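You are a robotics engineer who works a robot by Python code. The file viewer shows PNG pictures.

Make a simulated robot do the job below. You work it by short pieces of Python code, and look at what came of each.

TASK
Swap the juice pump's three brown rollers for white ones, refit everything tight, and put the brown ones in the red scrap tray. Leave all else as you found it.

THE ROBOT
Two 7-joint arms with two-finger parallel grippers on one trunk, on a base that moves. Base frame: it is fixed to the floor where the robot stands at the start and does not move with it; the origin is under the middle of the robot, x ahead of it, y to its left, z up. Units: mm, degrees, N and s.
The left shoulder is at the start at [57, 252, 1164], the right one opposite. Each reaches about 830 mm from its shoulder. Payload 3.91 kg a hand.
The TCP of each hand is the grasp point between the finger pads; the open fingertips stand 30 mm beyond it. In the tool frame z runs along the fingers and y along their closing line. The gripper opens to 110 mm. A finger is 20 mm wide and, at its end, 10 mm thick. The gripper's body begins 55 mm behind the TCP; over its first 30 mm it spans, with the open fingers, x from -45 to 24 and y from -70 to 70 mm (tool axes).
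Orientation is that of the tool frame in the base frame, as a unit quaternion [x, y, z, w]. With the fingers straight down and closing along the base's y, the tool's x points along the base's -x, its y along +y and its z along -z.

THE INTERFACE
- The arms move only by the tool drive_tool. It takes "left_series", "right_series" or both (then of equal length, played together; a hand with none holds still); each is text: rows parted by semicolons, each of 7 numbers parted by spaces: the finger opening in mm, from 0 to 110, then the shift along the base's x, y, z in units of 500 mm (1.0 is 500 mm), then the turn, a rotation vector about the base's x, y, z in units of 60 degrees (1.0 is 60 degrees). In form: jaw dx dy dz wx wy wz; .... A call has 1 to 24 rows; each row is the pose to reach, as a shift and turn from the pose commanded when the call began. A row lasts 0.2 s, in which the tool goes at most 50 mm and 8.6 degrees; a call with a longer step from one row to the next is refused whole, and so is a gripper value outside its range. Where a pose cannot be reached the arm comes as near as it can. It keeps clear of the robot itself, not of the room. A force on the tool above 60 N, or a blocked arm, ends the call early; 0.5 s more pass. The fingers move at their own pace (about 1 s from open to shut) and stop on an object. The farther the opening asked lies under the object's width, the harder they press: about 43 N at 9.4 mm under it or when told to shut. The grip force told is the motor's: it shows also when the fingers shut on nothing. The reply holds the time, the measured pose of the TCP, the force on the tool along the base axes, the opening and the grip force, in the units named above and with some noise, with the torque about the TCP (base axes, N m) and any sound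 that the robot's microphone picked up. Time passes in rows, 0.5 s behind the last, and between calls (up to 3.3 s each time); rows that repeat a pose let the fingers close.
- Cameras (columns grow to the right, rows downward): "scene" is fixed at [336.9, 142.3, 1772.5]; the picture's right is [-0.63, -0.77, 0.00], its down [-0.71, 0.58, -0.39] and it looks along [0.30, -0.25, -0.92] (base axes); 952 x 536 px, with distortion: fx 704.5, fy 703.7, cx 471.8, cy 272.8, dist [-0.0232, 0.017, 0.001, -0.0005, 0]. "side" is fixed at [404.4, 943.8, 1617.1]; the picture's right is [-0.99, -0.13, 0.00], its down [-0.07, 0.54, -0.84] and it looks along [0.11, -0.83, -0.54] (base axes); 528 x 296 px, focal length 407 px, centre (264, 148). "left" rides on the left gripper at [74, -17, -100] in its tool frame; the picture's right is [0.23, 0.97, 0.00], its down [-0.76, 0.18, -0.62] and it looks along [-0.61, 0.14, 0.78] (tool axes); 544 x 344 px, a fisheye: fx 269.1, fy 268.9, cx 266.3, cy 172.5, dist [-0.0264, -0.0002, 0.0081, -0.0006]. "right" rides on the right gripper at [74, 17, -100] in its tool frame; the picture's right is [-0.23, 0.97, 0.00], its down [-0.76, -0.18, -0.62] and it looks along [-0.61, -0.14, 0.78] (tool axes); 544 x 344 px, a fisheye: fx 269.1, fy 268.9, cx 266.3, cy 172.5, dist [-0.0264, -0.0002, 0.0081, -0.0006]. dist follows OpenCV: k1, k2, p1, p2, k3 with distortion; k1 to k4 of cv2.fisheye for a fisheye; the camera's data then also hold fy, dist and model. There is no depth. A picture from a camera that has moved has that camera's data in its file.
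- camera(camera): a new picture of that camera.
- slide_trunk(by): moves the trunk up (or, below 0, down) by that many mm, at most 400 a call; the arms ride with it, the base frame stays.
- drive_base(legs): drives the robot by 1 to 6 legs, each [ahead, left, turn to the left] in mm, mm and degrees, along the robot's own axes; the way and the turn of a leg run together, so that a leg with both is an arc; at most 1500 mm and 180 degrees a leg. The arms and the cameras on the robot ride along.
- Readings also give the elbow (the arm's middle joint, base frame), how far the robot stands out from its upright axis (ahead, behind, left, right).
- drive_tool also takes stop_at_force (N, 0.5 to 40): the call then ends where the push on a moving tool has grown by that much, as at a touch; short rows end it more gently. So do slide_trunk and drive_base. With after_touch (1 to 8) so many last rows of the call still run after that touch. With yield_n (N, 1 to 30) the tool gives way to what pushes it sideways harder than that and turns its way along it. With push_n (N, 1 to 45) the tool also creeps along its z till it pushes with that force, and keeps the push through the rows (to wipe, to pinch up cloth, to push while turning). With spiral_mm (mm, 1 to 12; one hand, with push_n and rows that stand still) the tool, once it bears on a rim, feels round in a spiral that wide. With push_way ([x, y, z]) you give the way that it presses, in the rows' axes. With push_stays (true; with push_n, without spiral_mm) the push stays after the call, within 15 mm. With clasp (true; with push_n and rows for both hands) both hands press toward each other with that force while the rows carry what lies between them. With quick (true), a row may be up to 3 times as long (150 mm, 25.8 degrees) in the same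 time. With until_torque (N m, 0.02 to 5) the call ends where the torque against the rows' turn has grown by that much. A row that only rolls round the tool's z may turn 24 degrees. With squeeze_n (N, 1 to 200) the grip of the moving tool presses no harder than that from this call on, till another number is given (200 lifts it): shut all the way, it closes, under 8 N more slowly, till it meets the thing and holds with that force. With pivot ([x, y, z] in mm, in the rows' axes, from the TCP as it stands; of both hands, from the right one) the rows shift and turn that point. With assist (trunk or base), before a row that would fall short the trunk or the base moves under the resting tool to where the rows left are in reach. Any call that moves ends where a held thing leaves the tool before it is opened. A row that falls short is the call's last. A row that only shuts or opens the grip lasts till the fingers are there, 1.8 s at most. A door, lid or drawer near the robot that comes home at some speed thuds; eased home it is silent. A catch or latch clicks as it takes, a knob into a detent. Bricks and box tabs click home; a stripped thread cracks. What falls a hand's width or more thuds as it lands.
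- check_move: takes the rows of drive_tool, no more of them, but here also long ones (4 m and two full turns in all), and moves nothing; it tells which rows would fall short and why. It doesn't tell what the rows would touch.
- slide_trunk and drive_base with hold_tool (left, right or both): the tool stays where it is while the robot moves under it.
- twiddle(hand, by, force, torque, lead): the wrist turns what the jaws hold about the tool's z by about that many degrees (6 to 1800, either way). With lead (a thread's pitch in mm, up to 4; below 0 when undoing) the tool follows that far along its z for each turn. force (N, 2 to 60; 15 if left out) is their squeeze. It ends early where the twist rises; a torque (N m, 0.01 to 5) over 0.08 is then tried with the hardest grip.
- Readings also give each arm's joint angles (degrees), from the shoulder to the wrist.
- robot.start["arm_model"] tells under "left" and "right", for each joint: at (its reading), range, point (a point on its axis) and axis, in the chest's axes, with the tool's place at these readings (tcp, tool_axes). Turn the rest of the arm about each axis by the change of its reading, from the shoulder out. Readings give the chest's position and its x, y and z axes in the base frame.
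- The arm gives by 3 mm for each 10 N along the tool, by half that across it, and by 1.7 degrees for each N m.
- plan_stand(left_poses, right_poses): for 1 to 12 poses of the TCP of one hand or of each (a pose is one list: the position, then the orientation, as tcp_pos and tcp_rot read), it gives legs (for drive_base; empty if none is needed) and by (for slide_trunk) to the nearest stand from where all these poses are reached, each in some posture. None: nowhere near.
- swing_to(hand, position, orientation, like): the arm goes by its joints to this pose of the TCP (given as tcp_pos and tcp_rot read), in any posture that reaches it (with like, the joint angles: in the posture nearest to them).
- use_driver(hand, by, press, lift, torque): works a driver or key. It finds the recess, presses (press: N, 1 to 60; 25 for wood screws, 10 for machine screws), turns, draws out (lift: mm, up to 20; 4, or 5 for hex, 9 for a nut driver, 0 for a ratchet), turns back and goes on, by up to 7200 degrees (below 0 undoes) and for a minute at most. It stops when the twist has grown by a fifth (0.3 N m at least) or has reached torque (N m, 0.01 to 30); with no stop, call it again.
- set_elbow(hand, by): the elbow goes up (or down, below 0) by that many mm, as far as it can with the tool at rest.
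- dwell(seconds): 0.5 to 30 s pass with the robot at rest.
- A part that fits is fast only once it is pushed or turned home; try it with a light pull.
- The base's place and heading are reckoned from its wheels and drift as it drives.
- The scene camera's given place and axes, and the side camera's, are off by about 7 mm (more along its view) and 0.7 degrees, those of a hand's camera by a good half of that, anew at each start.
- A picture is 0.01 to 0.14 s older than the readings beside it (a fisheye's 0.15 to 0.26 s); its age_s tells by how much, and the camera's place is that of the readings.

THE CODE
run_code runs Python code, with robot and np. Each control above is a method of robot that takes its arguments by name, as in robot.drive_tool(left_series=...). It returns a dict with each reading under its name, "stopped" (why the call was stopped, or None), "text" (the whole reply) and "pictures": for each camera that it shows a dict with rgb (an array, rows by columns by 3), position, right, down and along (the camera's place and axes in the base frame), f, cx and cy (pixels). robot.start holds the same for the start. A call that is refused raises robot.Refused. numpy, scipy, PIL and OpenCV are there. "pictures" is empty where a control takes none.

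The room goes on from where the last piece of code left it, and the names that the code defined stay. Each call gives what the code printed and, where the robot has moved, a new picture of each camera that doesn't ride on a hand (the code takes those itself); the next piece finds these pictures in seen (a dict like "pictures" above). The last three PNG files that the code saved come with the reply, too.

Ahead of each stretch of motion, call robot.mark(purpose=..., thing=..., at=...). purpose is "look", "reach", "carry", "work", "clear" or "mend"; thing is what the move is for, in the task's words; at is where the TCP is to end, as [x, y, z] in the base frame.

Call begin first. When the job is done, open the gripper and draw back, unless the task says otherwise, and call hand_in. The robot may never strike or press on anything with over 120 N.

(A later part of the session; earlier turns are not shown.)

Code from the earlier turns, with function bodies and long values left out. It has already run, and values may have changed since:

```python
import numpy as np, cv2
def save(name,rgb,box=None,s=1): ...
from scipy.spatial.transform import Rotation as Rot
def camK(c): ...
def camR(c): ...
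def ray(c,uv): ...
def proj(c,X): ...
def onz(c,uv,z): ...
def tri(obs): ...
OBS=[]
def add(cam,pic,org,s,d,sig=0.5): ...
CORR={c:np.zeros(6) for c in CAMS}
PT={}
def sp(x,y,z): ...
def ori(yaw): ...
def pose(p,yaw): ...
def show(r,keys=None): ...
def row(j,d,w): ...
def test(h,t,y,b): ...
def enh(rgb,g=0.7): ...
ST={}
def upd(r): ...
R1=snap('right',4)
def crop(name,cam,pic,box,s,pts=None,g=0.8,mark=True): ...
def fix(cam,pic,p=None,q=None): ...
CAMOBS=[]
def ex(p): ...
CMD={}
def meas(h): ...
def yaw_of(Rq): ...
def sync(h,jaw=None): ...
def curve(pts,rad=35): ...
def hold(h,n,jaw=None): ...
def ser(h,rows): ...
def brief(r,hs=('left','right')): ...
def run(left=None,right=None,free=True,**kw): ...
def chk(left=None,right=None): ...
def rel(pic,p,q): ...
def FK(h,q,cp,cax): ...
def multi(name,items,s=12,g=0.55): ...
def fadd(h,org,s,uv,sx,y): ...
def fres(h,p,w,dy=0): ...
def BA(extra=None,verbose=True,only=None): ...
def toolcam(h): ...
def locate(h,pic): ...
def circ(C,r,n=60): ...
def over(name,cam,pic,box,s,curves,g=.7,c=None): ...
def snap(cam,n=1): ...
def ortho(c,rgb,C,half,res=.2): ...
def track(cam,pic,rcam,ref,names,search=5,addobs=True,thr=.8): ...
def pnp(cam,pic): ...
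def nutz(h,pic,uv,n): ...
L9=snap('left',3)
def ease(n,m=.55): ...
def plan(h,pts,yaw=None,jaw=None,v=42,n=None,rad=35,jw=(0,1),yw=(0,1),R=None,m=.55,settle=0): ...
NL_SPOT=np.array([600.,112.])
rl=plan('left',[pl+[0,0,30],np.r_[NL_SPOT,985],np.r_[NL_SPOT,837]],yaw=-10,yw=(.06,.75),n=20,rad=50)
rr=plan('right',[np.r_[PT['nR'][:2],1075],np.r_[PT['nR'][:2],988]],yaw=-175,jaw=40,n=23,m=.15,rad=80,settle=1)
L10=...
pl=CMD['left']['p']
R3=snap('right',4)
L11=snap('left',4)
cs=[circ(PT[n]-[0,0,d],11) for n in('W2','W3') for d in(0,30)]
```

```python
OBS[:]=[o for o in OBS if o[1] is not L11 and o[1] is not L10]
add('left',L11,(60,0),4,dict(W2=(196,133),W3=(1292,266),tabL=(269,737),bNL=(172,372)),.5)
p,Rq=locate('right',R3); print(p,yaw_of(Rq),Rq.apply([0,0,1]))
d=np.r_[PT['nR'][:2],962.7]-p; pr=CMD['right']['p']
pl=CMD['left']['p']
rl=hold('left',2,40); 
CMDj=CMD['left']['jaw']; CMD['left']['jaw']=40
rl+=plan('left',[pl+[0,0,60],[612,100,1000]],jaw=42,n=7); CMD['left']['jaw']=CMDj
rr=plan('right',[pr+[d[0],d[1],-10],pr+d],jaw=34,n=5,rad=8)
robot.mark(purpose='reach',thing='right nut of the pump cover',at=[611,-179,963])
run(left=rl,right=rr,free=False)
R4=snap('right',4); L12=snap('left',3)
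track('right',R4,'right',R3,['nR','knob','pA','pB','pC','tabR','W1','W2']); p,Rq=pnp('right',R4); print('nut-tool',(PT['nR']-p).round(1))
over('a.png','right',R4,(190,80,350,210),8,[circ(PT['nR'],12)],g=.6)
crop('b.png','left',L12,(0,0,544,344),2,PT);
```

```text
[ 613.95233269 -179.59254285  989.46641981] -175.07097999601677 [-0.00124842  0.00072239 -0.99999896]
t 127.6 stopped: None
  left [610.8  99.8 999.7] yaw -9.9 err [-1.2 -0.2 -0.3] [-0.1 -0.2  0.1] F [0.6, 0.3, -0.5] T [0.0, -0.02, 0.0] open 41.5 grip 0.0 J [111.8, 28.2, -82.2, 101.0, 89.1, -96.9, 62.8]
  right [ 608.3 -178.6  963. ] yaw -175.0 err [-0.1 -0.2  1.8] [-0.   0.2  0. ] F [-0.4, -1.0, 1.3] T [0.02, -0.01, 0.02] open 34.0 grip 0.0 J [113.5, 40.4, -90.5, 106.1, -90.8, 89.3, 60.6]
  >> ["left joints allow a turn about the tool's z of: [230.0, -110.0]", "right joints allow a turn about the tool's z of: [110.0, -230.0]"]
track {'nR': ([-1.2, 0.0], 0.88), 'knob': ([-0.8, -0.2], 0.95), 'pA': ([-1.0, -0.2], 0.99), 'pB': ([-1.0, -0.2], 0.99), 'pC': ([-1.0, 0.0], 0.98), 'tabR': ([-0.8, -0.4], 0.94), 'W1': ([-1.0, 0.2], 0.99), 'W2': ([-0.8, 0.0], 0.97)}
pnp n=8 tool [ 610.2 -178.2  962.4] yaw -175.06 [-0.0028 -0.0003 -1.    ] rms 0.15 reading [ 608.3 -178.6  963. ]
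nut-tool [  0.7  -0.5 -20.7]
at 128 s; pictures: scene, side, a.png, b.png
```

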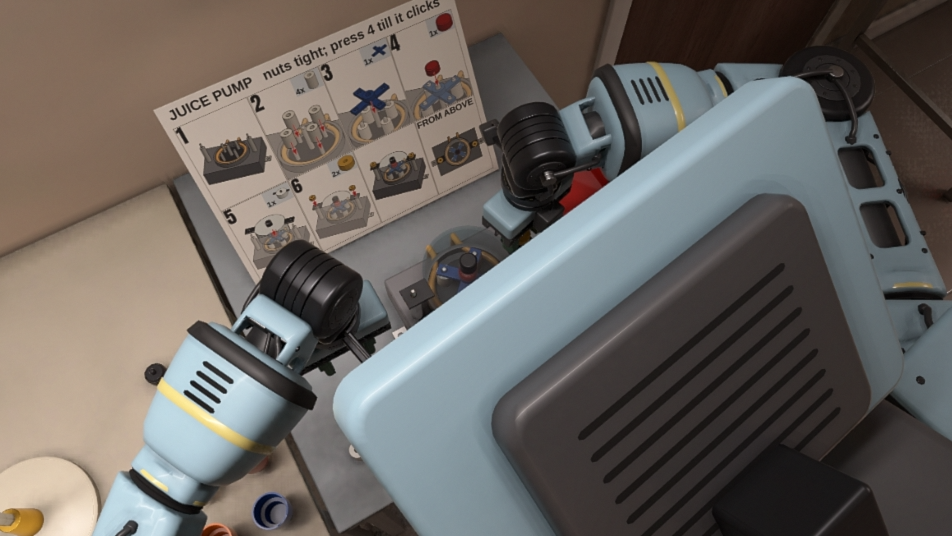

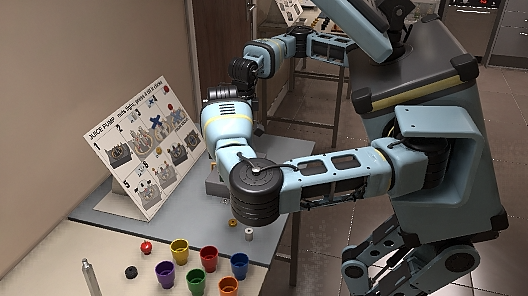

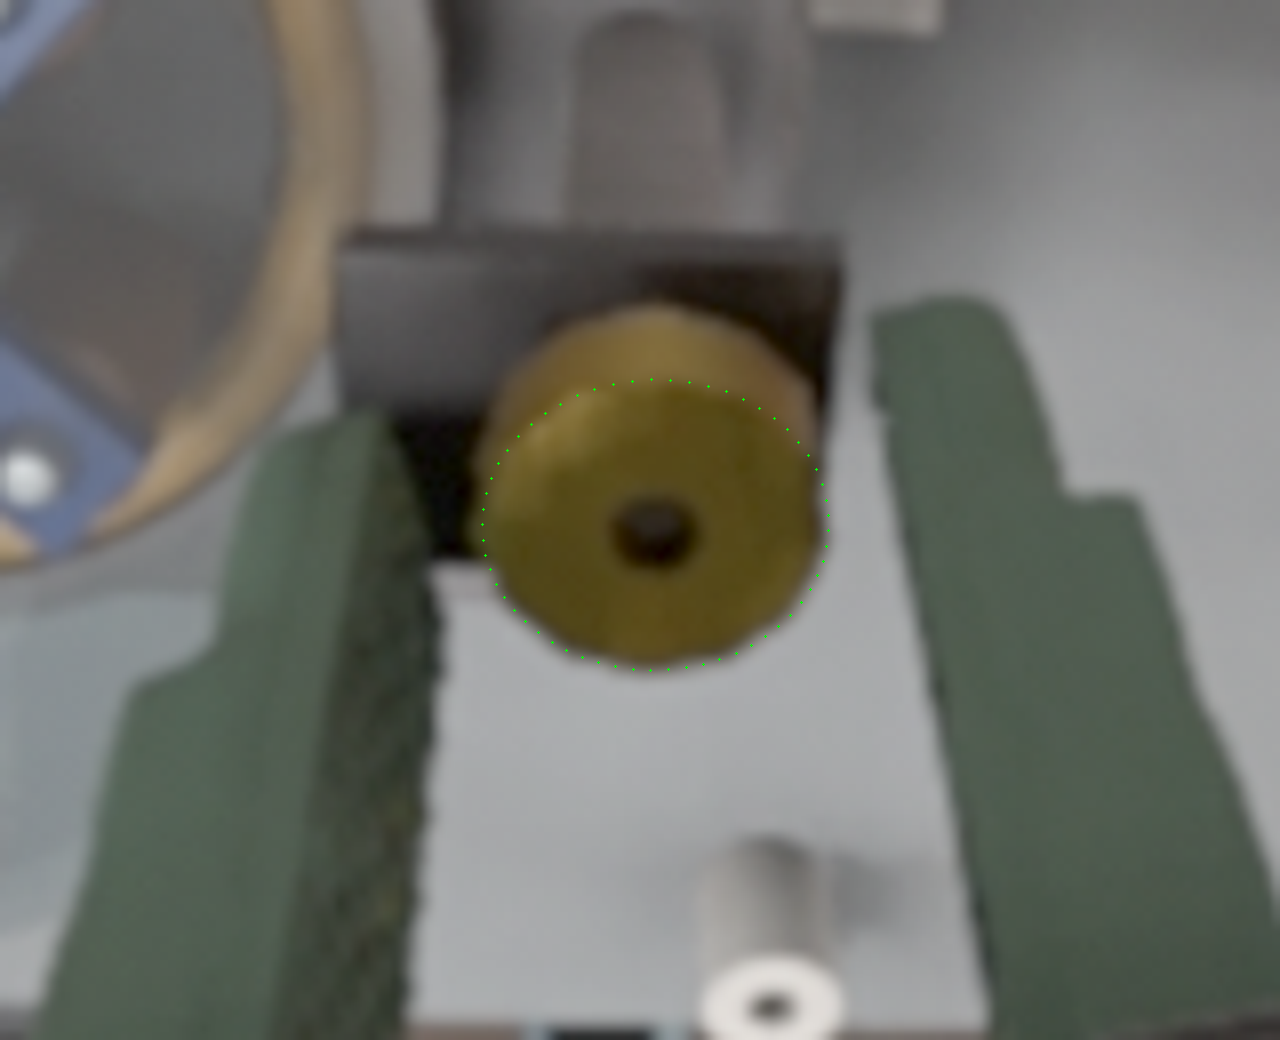

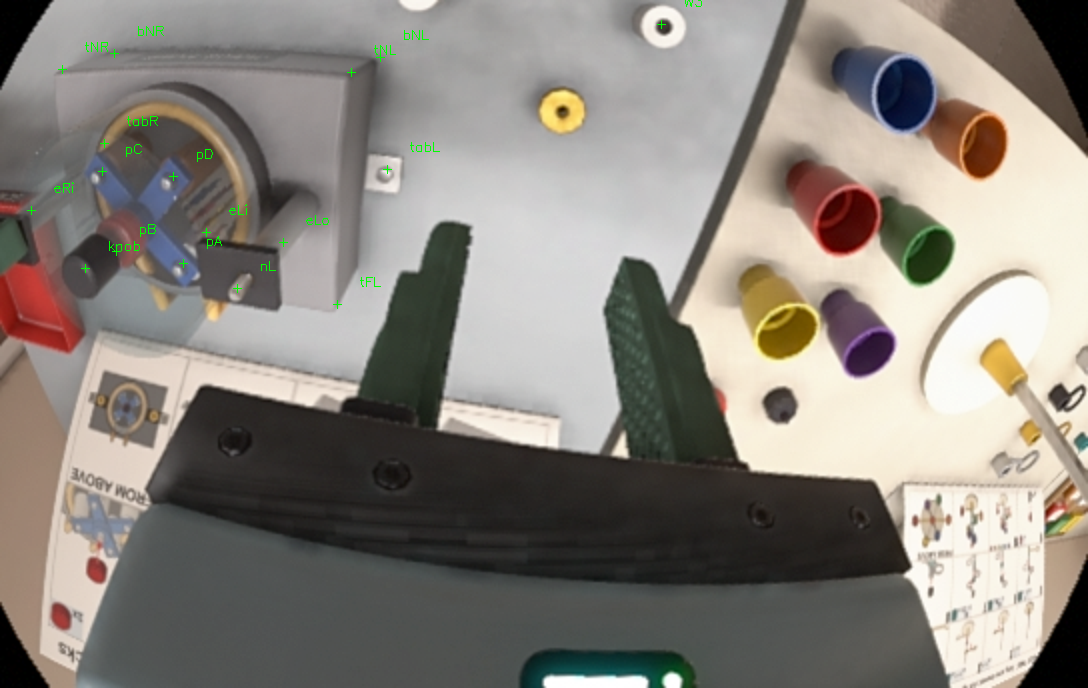

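```python
robot.mark(purpose='work',thing='right nut of the pump cover',at=[611,-179,970])
r=upd(robot.twiddle(hand='right',by=-1800,force=20,torque=1.0,lead=-1.0)); brief(r,['right']); print(ST['right_elbow'])
R5=snap('right',3); L12=snap('left',4)
crop('a.png','right',R5,(0,0,544,344),3,PT)
crop('b.png','left',L12,(0,0,360,180),4,PT);
```

```text
t 201.0 stopped: None
  right [ 611.  -178.4  967. ] yaw 35.3 err [ 2.6 -0.   5.8] [   0.4   -0.9 -149.7] F [0.6, -0.6, 0.2] T [-0.01, -0.02, -0.02] open 36.4 grip 0.0 J [100.4, 38.6, -73.1, 106.2, -98.9, 101.1, -150.3]
  >> ['fingers rolled: -1110.0', 'strokes: 7']
[453.4, -439.9, 1103.7]
at 201 s; pictures: scene, side, a.png, b.png
```

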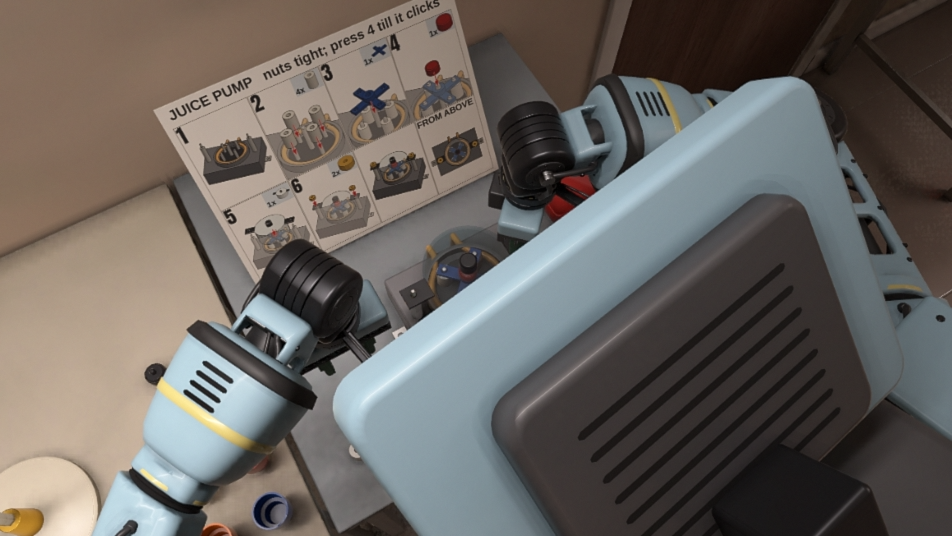

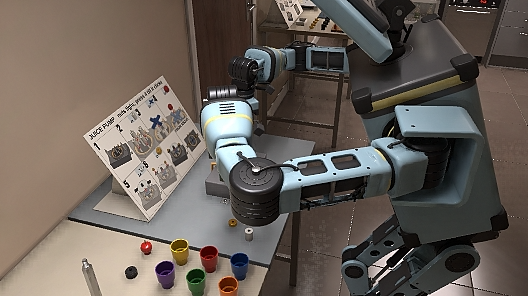

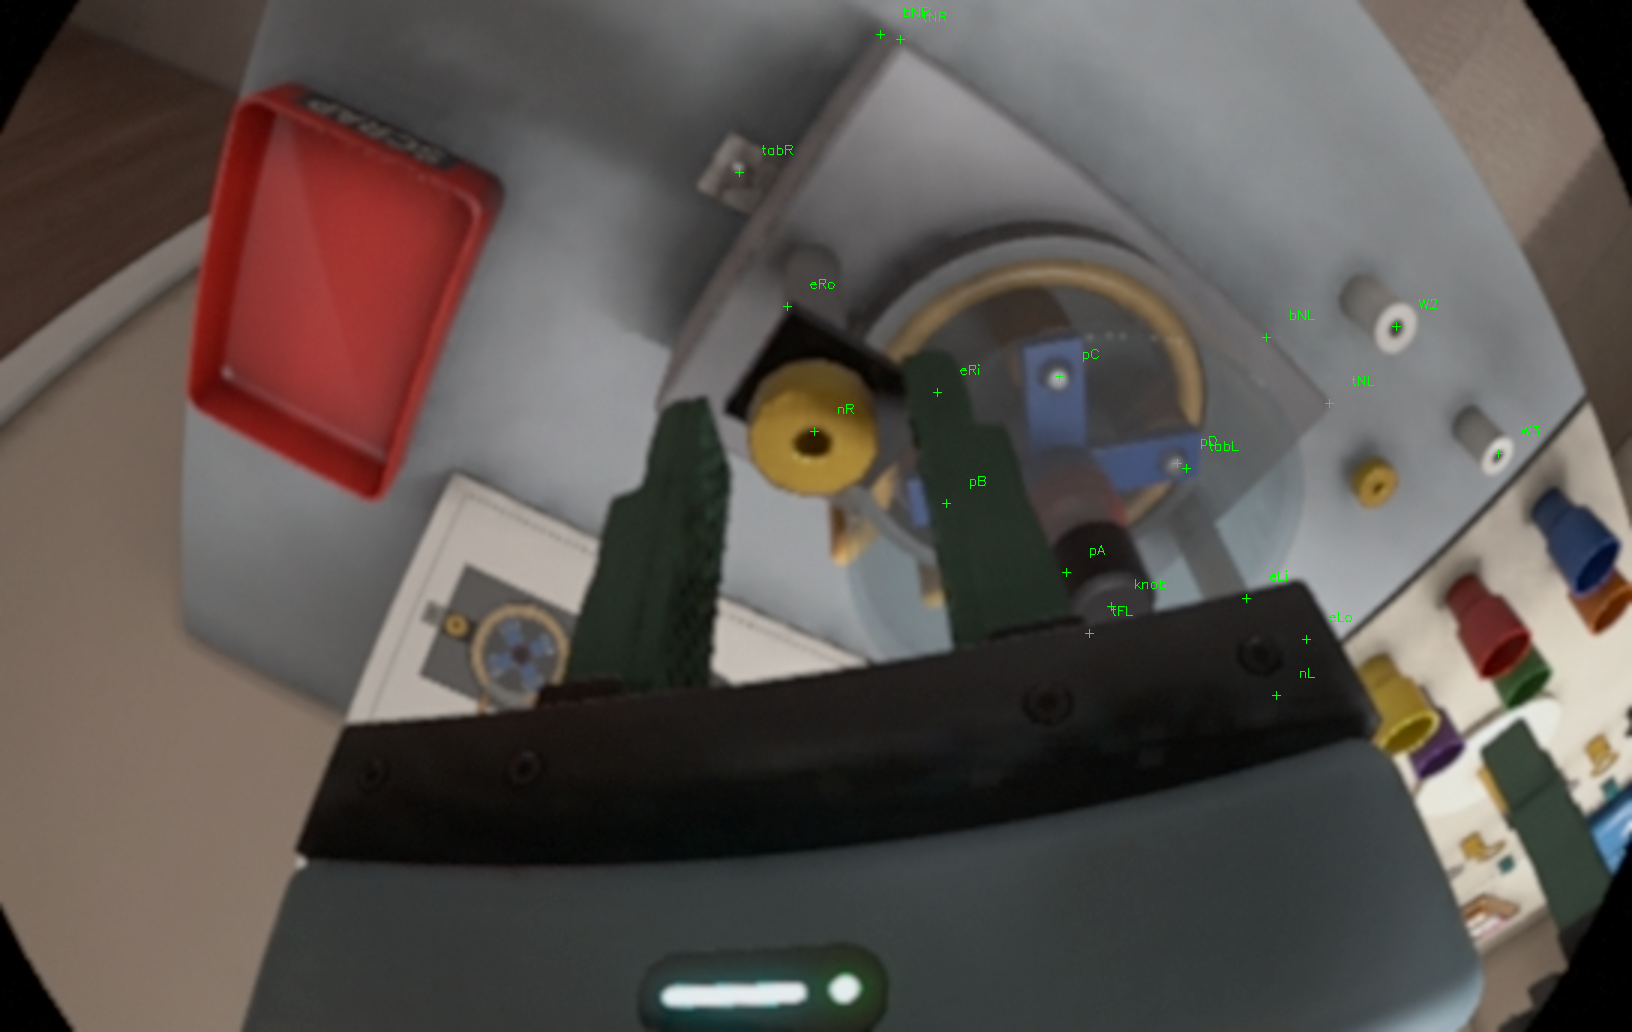

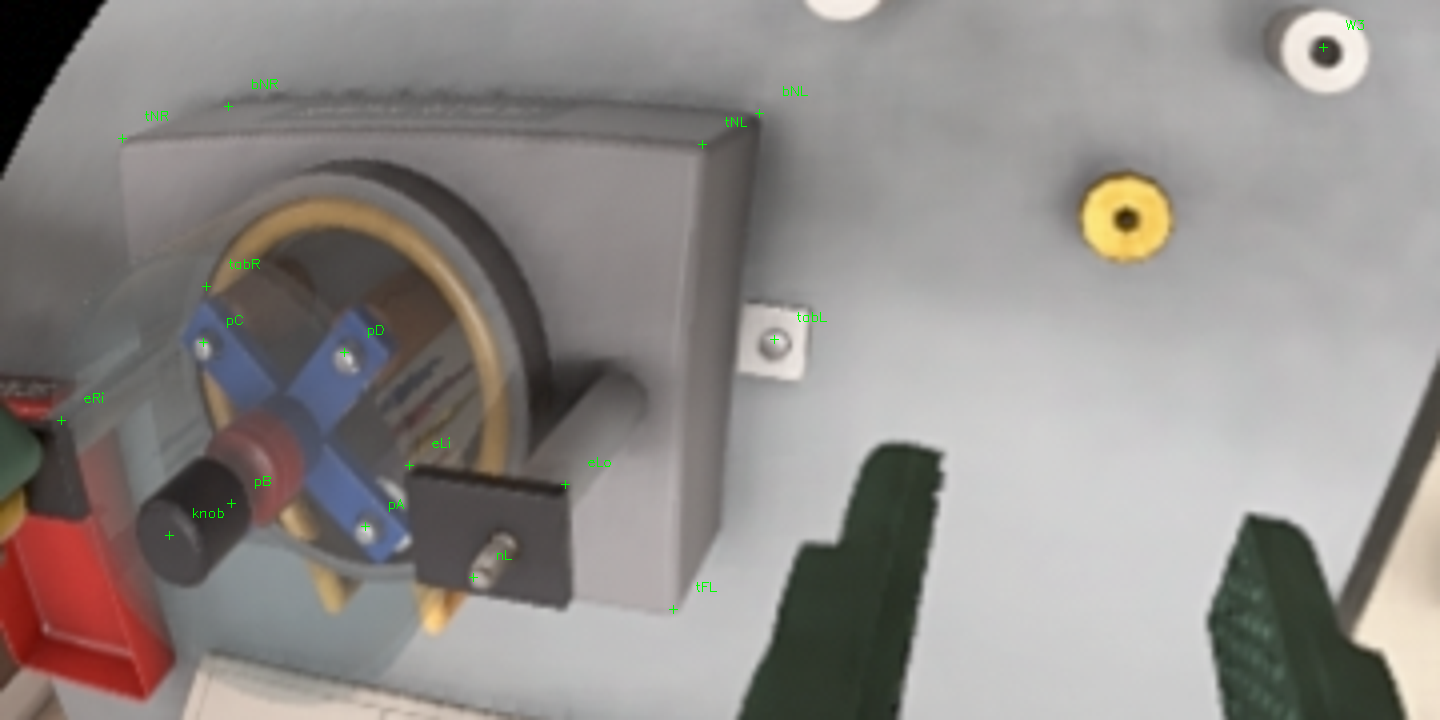

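```python
add('right',R5,(0,0),3,dict(pC=(1058,379),pD=(1176,465),W2=(1396,328),W3=(1496,455),tabR=(738,170),tNR=(901,42),tNL=(1329,407),nLt=(1378,486)),.6)
add('left',L12,(0,0),4,dict(pC=(202,348),pD=(345,358),pA=(365,532),knob=(169,540),tabL=(775,343),W3=(1326,51),nLt=(1126,219),tNL=(702,147),tNR=(122,141),tFL=(677,611),sL=(480,577)),.6)
add('right',R3,(40,0),5,dict(sL=(141,652)),.8)
robot.mark(purpose='work',thing='right nut of the pump cover',at=[611,-179,973])
r=upd(robot.twiddle(hand='right',by=-900,force=20,lead=-1.0)); brief(r,['right']); print(ST['right_elbow'])
R6=snap('right',3)
crop('a.png','right',R6,(0,0,544,344),3,PT);
```

```text
t 228.7 stopped: it has come off its thread and is still held
  right [ 610.6 -180.2  972.5] yaw 35.0 err [ 2.2 -1.8 11.3] [   0.3   -0.5 -150. ] F [-0.7, 0.4, -0.1] T [0.01, 0.02, -0.01] open 22.3 grip 20.3 J [101.0, 38.8, -72.6, 106.3, -98.1, 101.5, -150.0]
  >> ['fingers rolled: -360.0', 'strokes: 3', 'stopped: it has come off its thread and is still held']
[454.5, -438.7, 1108.1]
at 229 s; pictures: scene, side, a.png
```

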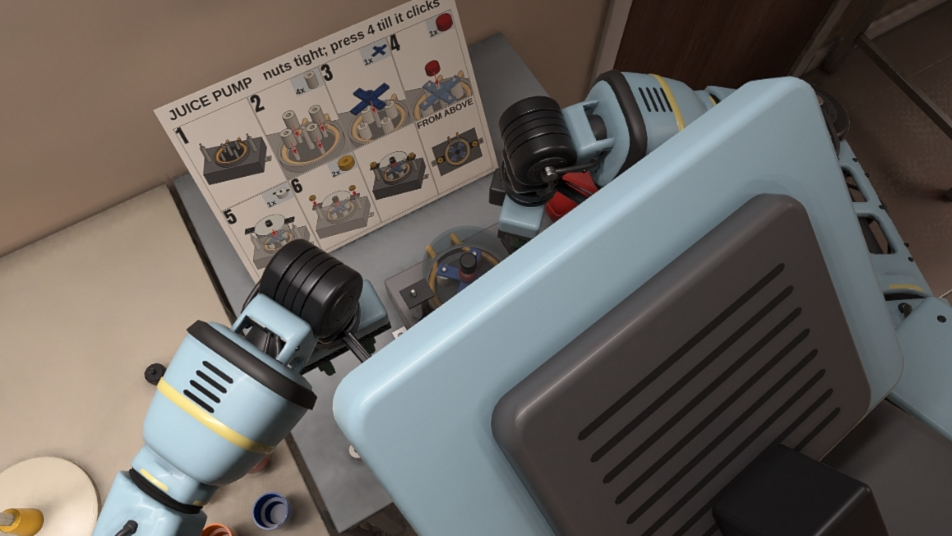

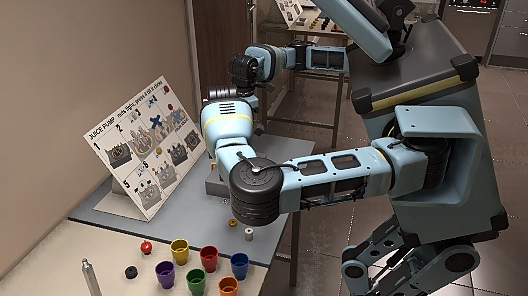

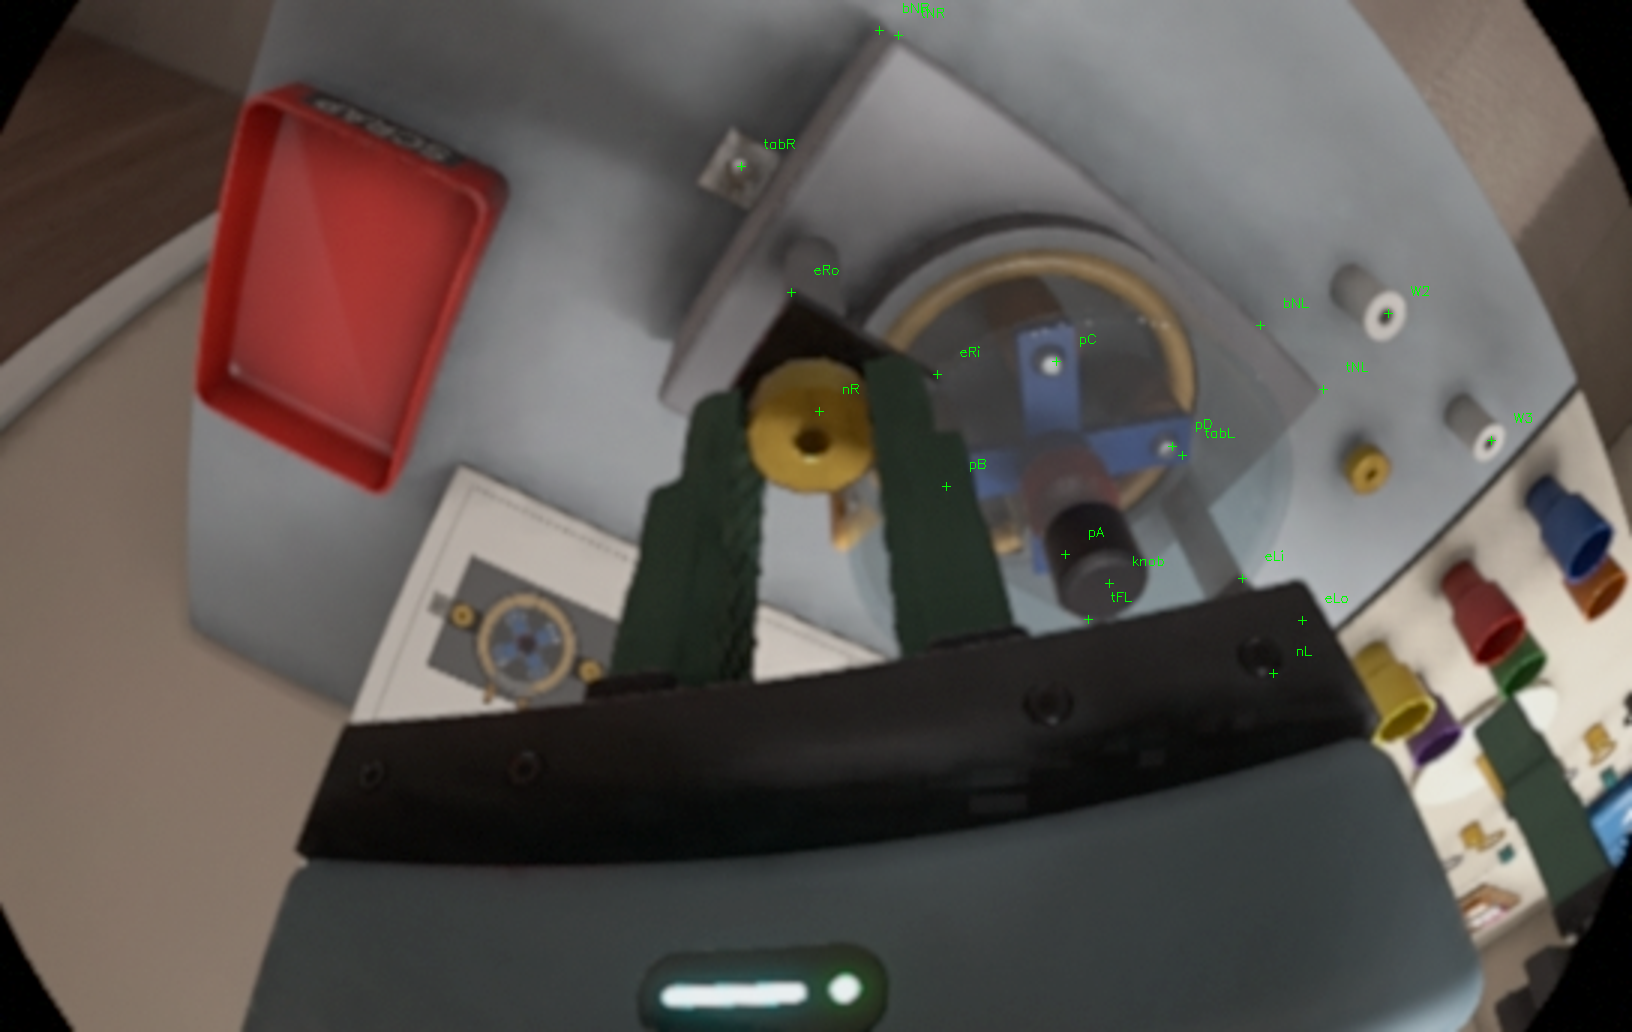

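```python
BA(ex,only=['sL','nLt','nL','nR','knob','pA','pB','pC','pD','W1','W2','W3'])
sync('right',0)
pL,_=locate('left',L12); print(pL,CMD['left']['p'])
CMD['left']['p']=.5*(pL+CMD['left']['p'])
NR_SPOT=np.array([520.,-290.]); pr=CMD['right']['p']
rr=plan('right',[pr+[0,0,35],np.r_[NR_SPOT,990],np.r_[NR_SPOT,839]],yaw=-55,yw=(.06,.8),n=19,rad=50)
rl=hold('left',5)+plan('left',[np.r_[PT['knob'][:2],1010],np.r_[PT['knob'][:2],990]],yaw=-10,jaw=40,n=12,rad=30)
if chk(left=rl,right=rr):
    robot.mark(purpose='carry',thing='right nut of the pump cover',at=[520,-290,833])
    run(left=rl,right=rr,squeeze_n=20,free=False); print(ST['left_elbow'],ST['right_elbow'])
    pr=CMD['right']['p']
    run(right=plan('right',[pr-[0,0,12]],n=5,m=0),stop_at_force=3)
    R7=snap('right',3); L13=snap('left',4)
    crop('a.png','left',L13,(60,0,440,230),4,PT)
    crop('b.png','right',R7,(0,0,544,344),2,PT)
```

```text
scene [ 0.87 -0.93 -8.76  0.13  0.53  0.29] [3.06 3.08 2.53 0.18 0.18 0.14]
side [ 0.53  0.27 -1.47 -0.2  -0.06  0.13] [3.47 3.52 4.45 0.16 0.16 0.23]
left [-2.39 -2.08 -2.23 -0.47 -0.04  0.21] [0.29 0.34 0.36 0.12 0.1  0.08]
right [-2.55 -2.35 -7.79  0.01 -0.06 -0.15] [0.33 0.36 0.48 0.12 0.1  0.09]
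W1 [ 445.8 -177.8  828.2] [0.6 0.6 0.7]
W2 [535.1  39.5 828.2] [0.4 0.5 0.7]
nR [ 610.8 -178.6  942. ] [0.4 0.5 0.6]
nL [638.6 -17.2 942. ] [0.4 0.4 0.6]
knob [624.8 -98.4 945.6] [0.4 0.4 0.5]
pA [652.7 -78.4 897.5] [0.4 0.4 0.6]
pB [ 644.1 -125.7  897.4] [0.5 0.4 0.6]
pC [ 597.2 -117.6  897.5] [0.4 0.4 0.6]
pD [605.3 -70.4 897.4] [0.4 0.4 0.6]
W3 [547.3 156.5 828.2] [0.5 0.6 0.7]
nLt [600.9 112.  813. ] [0.8 0.9 1.7]
sL [638.9 -17.5 939. ] [0.6 0.7 0.8]
big [('left', 'tNL', [-1.5, -0.2]), ('left', 'W1', [1.4, 1.3])]
[610.07644761  99.1174154  998.51275496] [ 612.  100. 1000.]
check: every row is in reach
t 232.9 stopped: None
  left [625.3 -99.1 989. ] yaw -9.9 err [ 0.5 -0.7 -1. ] [-0.1  0.   0.1] F [0.3, 0.1, 0.2] T [0.0, 0.04, -0.03] open 40.3 grip 0.0 J [113.1, -5.8, -84.9, 68.4, 87.0, -94.3, 64.3]
  right [ 520.6 -289.1  837.9] yaw -54.6 err [ 0.6  0.9 -1.1] [-0.2  0.2  0.4] F [0.0, -0.3, 1.1] T [0.03, -0.04, 0.0] open 22.3 grip 20.8 J [85.2, 62.6, -81.0, 121.8, -110.3, 82.7, -66.0]
  >> ["left joints allow a turn about the tool's z of: [230.0, -110.0]", "right joints allow a turn about the tool's z of: [240.0, -110.0]"]
[511.1, 184.5, 1157.8] [343.8, -536.8, 1079.0]
t 234.0 stopped: stopped in row 3 (right hand): the force on the tool changed by as much as was asked; the commanded pose now lies on the row's line, as far along as the tool got
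  right [ 521.3 -287.7  835.2] yaw -54.6 err [1.3 2.3 8.2] [-0.2  0.2  0.4] F [-0.1, -1.2, 0.1] T [0.0, 0.02, 0.02] open 22.3 grip 20.9 J [84.8, 62.3, -81.1, 121.4, -110.6, 82.5, -66.1]
  >> ["right joints allow a turn about the tool's z of: [240.0, -110.0]", "stopped in row 3 (right hand): the force on the tool changed by as much as was asked; the commanded pose now lies on the row's line, as far along as the tool got"]
at 234 s; pictures: scene, side, a.png, b.png
```

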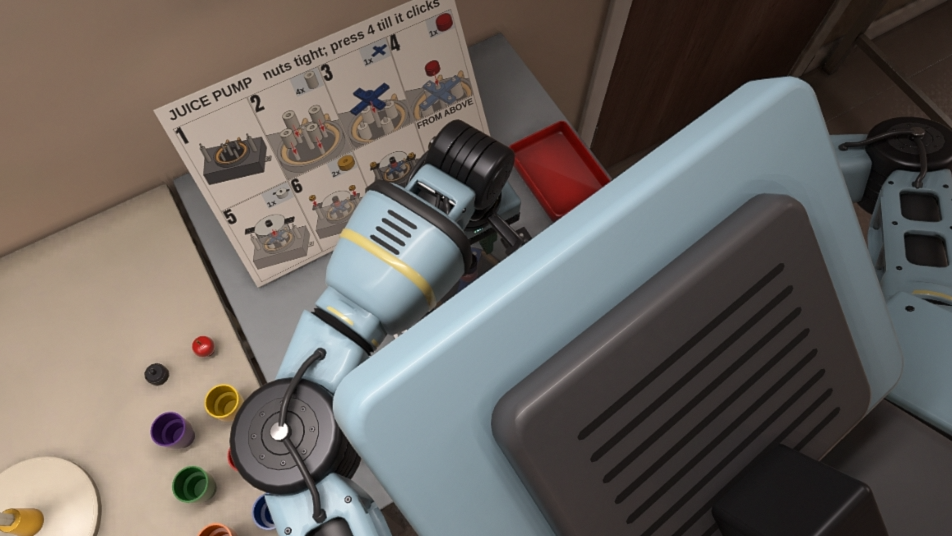

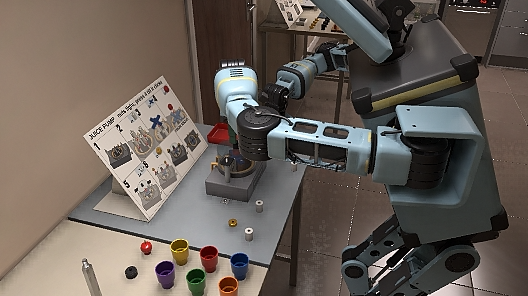

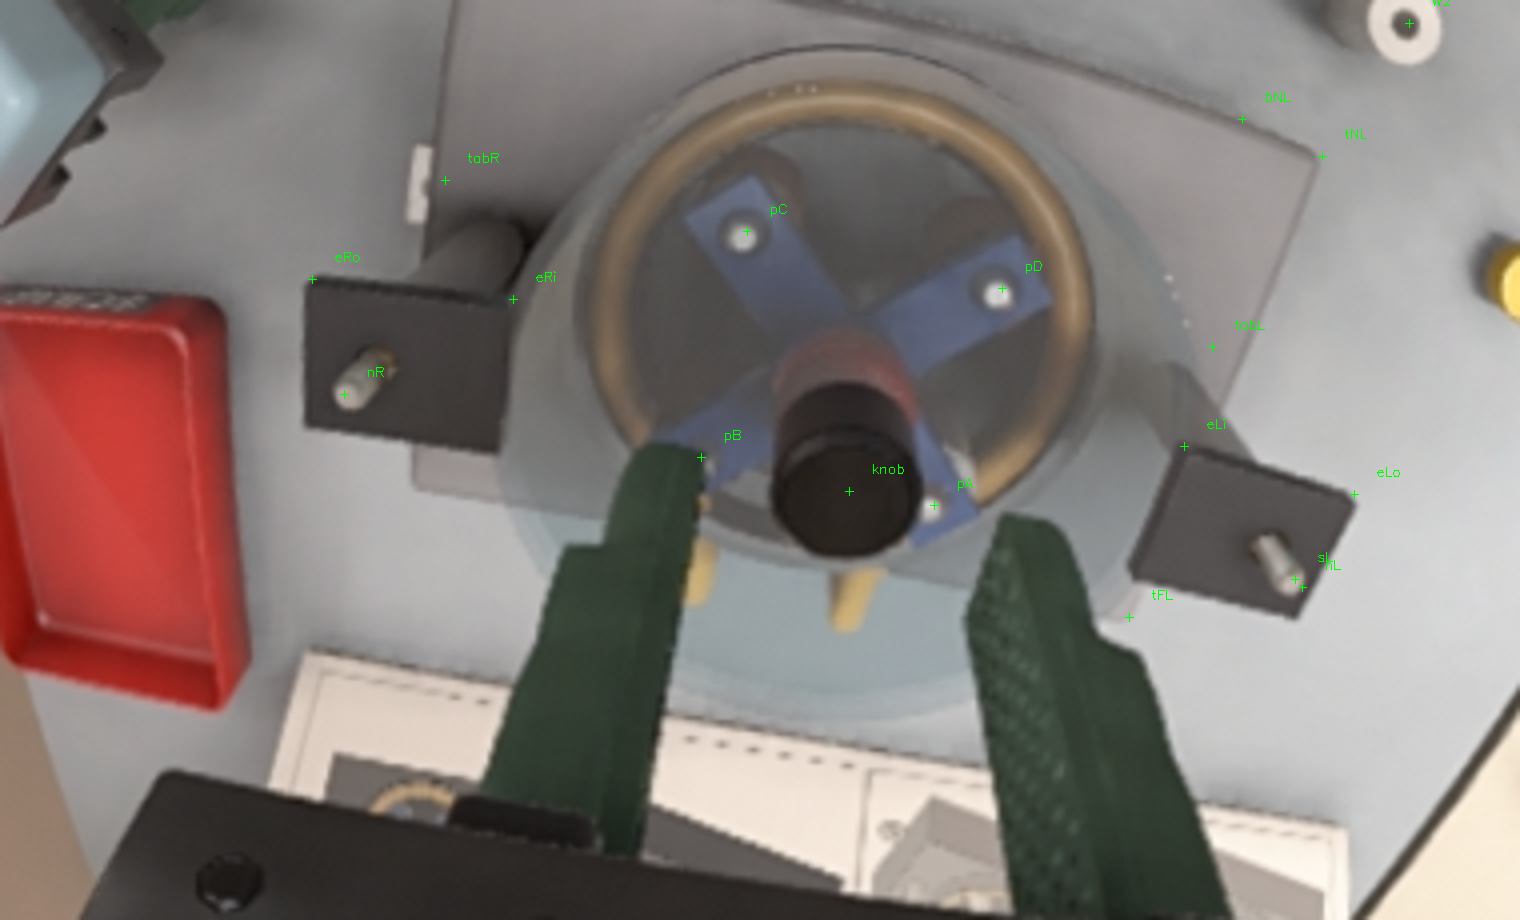

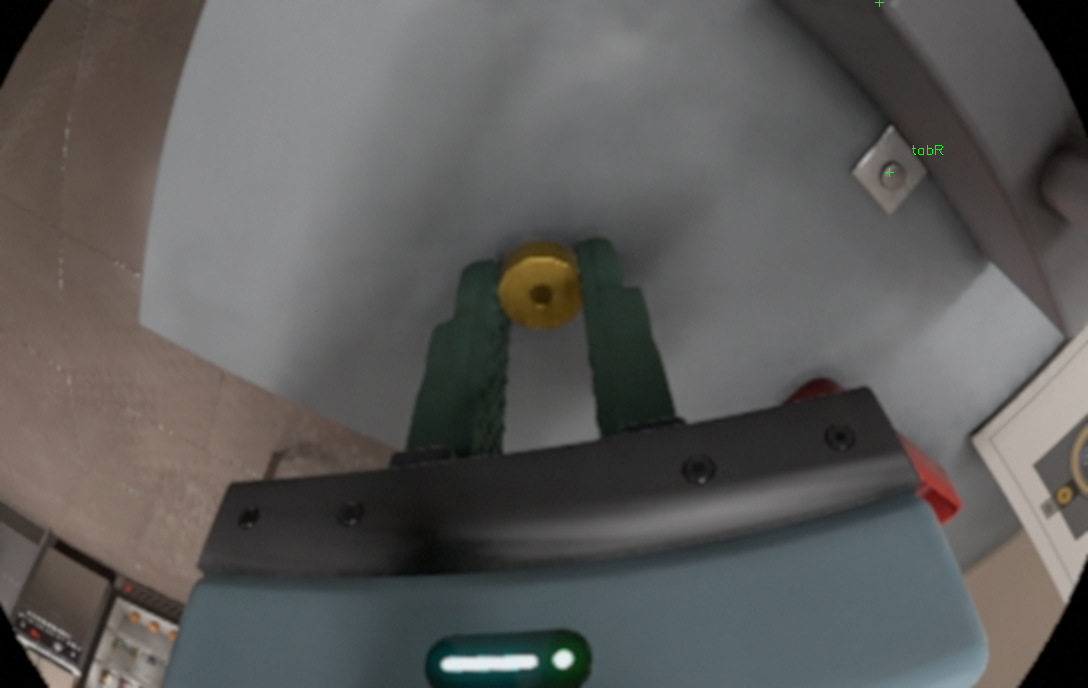

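```python
add('left',L13,(60,0),4,dict(pC=(742,237),pD=(997,295),pA=(929,509),knob=(847,496),W2=(1406,24),sL=(1291,582),sR=(347,397),tNL=(1321,158)),.45)
p,Rq=pnp('left',L13)
PT['sR']=onz(fix('left',L13),(60+347/4-.5,397/4-.5),939); print('sR',PT['sR'])
CEN=np.mean([PT[n] for n in('pA','pB','pC','pD')],0); print('centre',CEN,PT['knob'],onz(fix('left',L13),(60+847/4-.5,496/4-.5),PT['knob'][2]))
d=np.r_[PT['knob'][:2],961]-p; pl=CMD['left']['p']; print(d)
rl=plan('left',[pl+[d[0],d[1],-10],pl+d],jaw=32,n=5,rad=8)
def release(h,jaw,pts,n0=2,**kw):
    j=CMD[h]['jaw']; rows=hold(h,n0,jaw); CMD[h]['jaw']=jaw; rows+=plan(h,pts,**kw); CMD[h]['jaw']=j; return rows
pr=CMD['right']['p']
rr=release('right',40,[pr+[0,0,60],[535,-300,1000]],n=7)
robot.mark(purpose='reach',thing='pump cover',at=[625,-98,961])
run(left=rl,right=rr,free=False)
L14=snap('left',4)
track('left',L14,'left',L13,['knob','pC','pD','W2']); p,Rq=pnp('left',L14); print('knob-tool',(PT['knob']-p).round(1))
crop('a.png','left',L14,(60,0,460,230),4,PT);
```

```text
pnp n=7 tool [624.3 -98.7 988.9] yaw -9.81 [ 0.0005 -0.002  -1.    ] rms 0.33 reading [625.2 -99.1 989.2]
sR [ 611.67132991 -178.92450502  939.        ]
centre [624.82946357 -98.01876398 897.44159293] [624.82883983 -98.37372417 945.60112428] [624.67849822 -98.00869682 945.60112428]
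[  0.49087329   0.33525227 -27.91830274]
t 236.3 stopped: None
  left [623.3 -98.9 959.7] yaw -9.8 err [-2.  -0.9 -2.4] [-0.1  0.   0.2] F [-0.7, -0.6, -0.2] T [0.03, 0.0, 0.02] open 32.0 grip 0.0 J [110.7, -5.6, -86.1, 68.8, 85.0, -92.5, 64.5]
  right [ 532.5 -300.9 1000.2] yaw -54.6 err [-2.5 -0.9  0.2] [0. 0. 0.] F [-0.6, 0.2, -0.6] T [0.0, 0.0, -0.03] open 40.5 grip 0.2 J [102.5, 64.8, -70.1, 124.0, -89.1, 100.5, -67.0]
  >> ["left joints allow a turn about the tool's z of: [230.0, -110.0]", "right joints allow a turn about the tool's z of: [230.0, -100.0]"]
track {'knob': ([-0.6, -0.6], 0.94), 'pC': ([-0.4, -0.6], 0.98), 'pD': ([-0.8, -0.6], 0.96), 'W2': ([-3.4, -1.8], 0.86)}
pnp n=4 tool [624.3 -98.7 960.1] yaw -9.74 [-0.      0.0003 -1.    ] rms 0.95 reading [623.3 -98.9 959.7]
knob-tool [  0.5   0.3 -14.5]
at 236 s; pictures: scene, side, a.png
```

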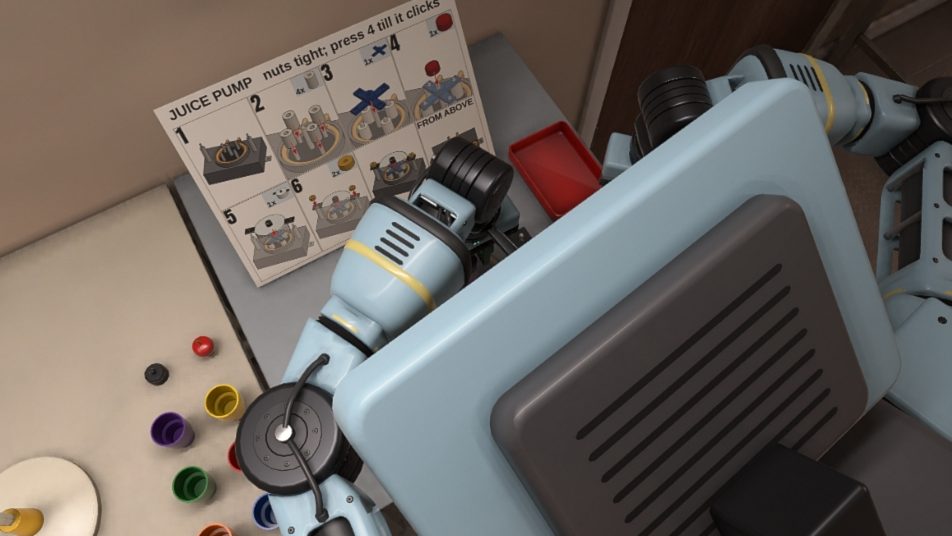

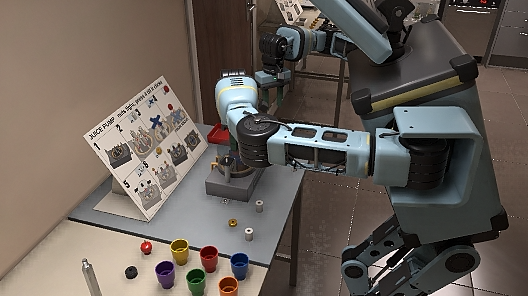

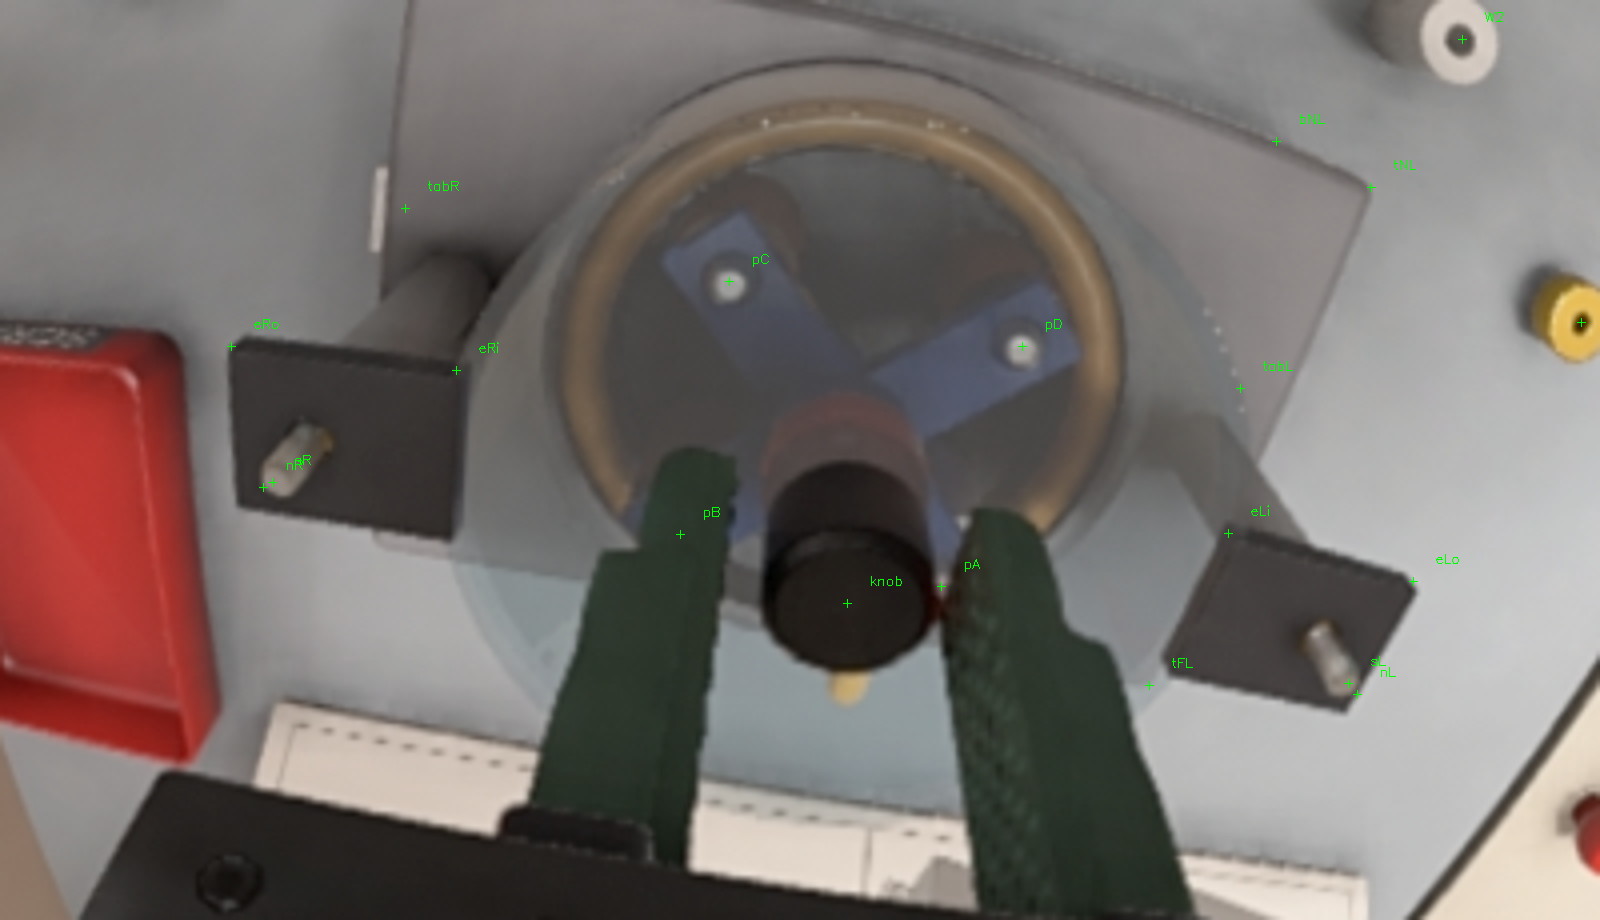

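```python
OBS[:]=[o for o in OBS if not(o[1] is L14 and o[2]=='W2')]
add('left',L14,(60,0),4,dict(W2=(1460,40),sL=(1343,680),sR=(279,481),nLt=(1581,322)),.5)
pnp('left',L14)
robot.mark(purpose='reach',thing='pump cover',at=[625,-98,960])
run(left=hold('left',1,0),squeeze_n=35,free=False); CMD['left']['jaw']=0
L15=snap('left',3)
robot.mark(purpose='carry',thing='pump cover',at=[715,105,897])
COVER_GRIP=CMD['left']['p'].copy(); COVER_R=CMD['left']['R']
r=run(left=plan('left',[COVER_GRIP+[0,0,22]],n=4,m=.3),stop_at_force=12,free=False)
L16=snap('left',3)
crop('a.png','left',L15,(60,0,460,230),4,None);crop('b.png','left',L16,(60,0,460,230),4,None);
```

```text
pnp n=7 tool [623.7 -98.8 961.4] yaw -9.72 [ 0.0003 -0.0004 -1.    ] rms 0.33 reading [623.3 -98.9 959.7]
t 237.0 stopped: None
  left [624.3 -98.5 960.4] yaw -9.8 err [-1.  -0.5 -1.7] [-0.1  0.   0.2] F [0.0, 0.6, 0.5] T [0.01, 0.02, 0.01] open 22.9 grip 33.1 J [110.7, -5.5, -86.1, 68.8, 85.0, -92.5, 64.4]
  >> ["left joints allow a turn about the tool's z of: [230.0, -110.0]"]
t 238.4 stopped: None
  left [626.5 -99.8 983.3] yaw -9.8 err [ 1.2 -1.8 -0.8] [-0.1  0.   0.2] F [-0.8, -1.1, -0.9] T [-0.01, 0.02, -0.01] open 23.0 grip 32.4 J [112.5, -5.8, -84.4, 68.4, 86.1, -94.6, 64.2]
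  >> ["left joints allow a turn about the tool's z of: [230.0, -110.0]"]
at 238 s; pictures: scene, side, a.png, b.png
```

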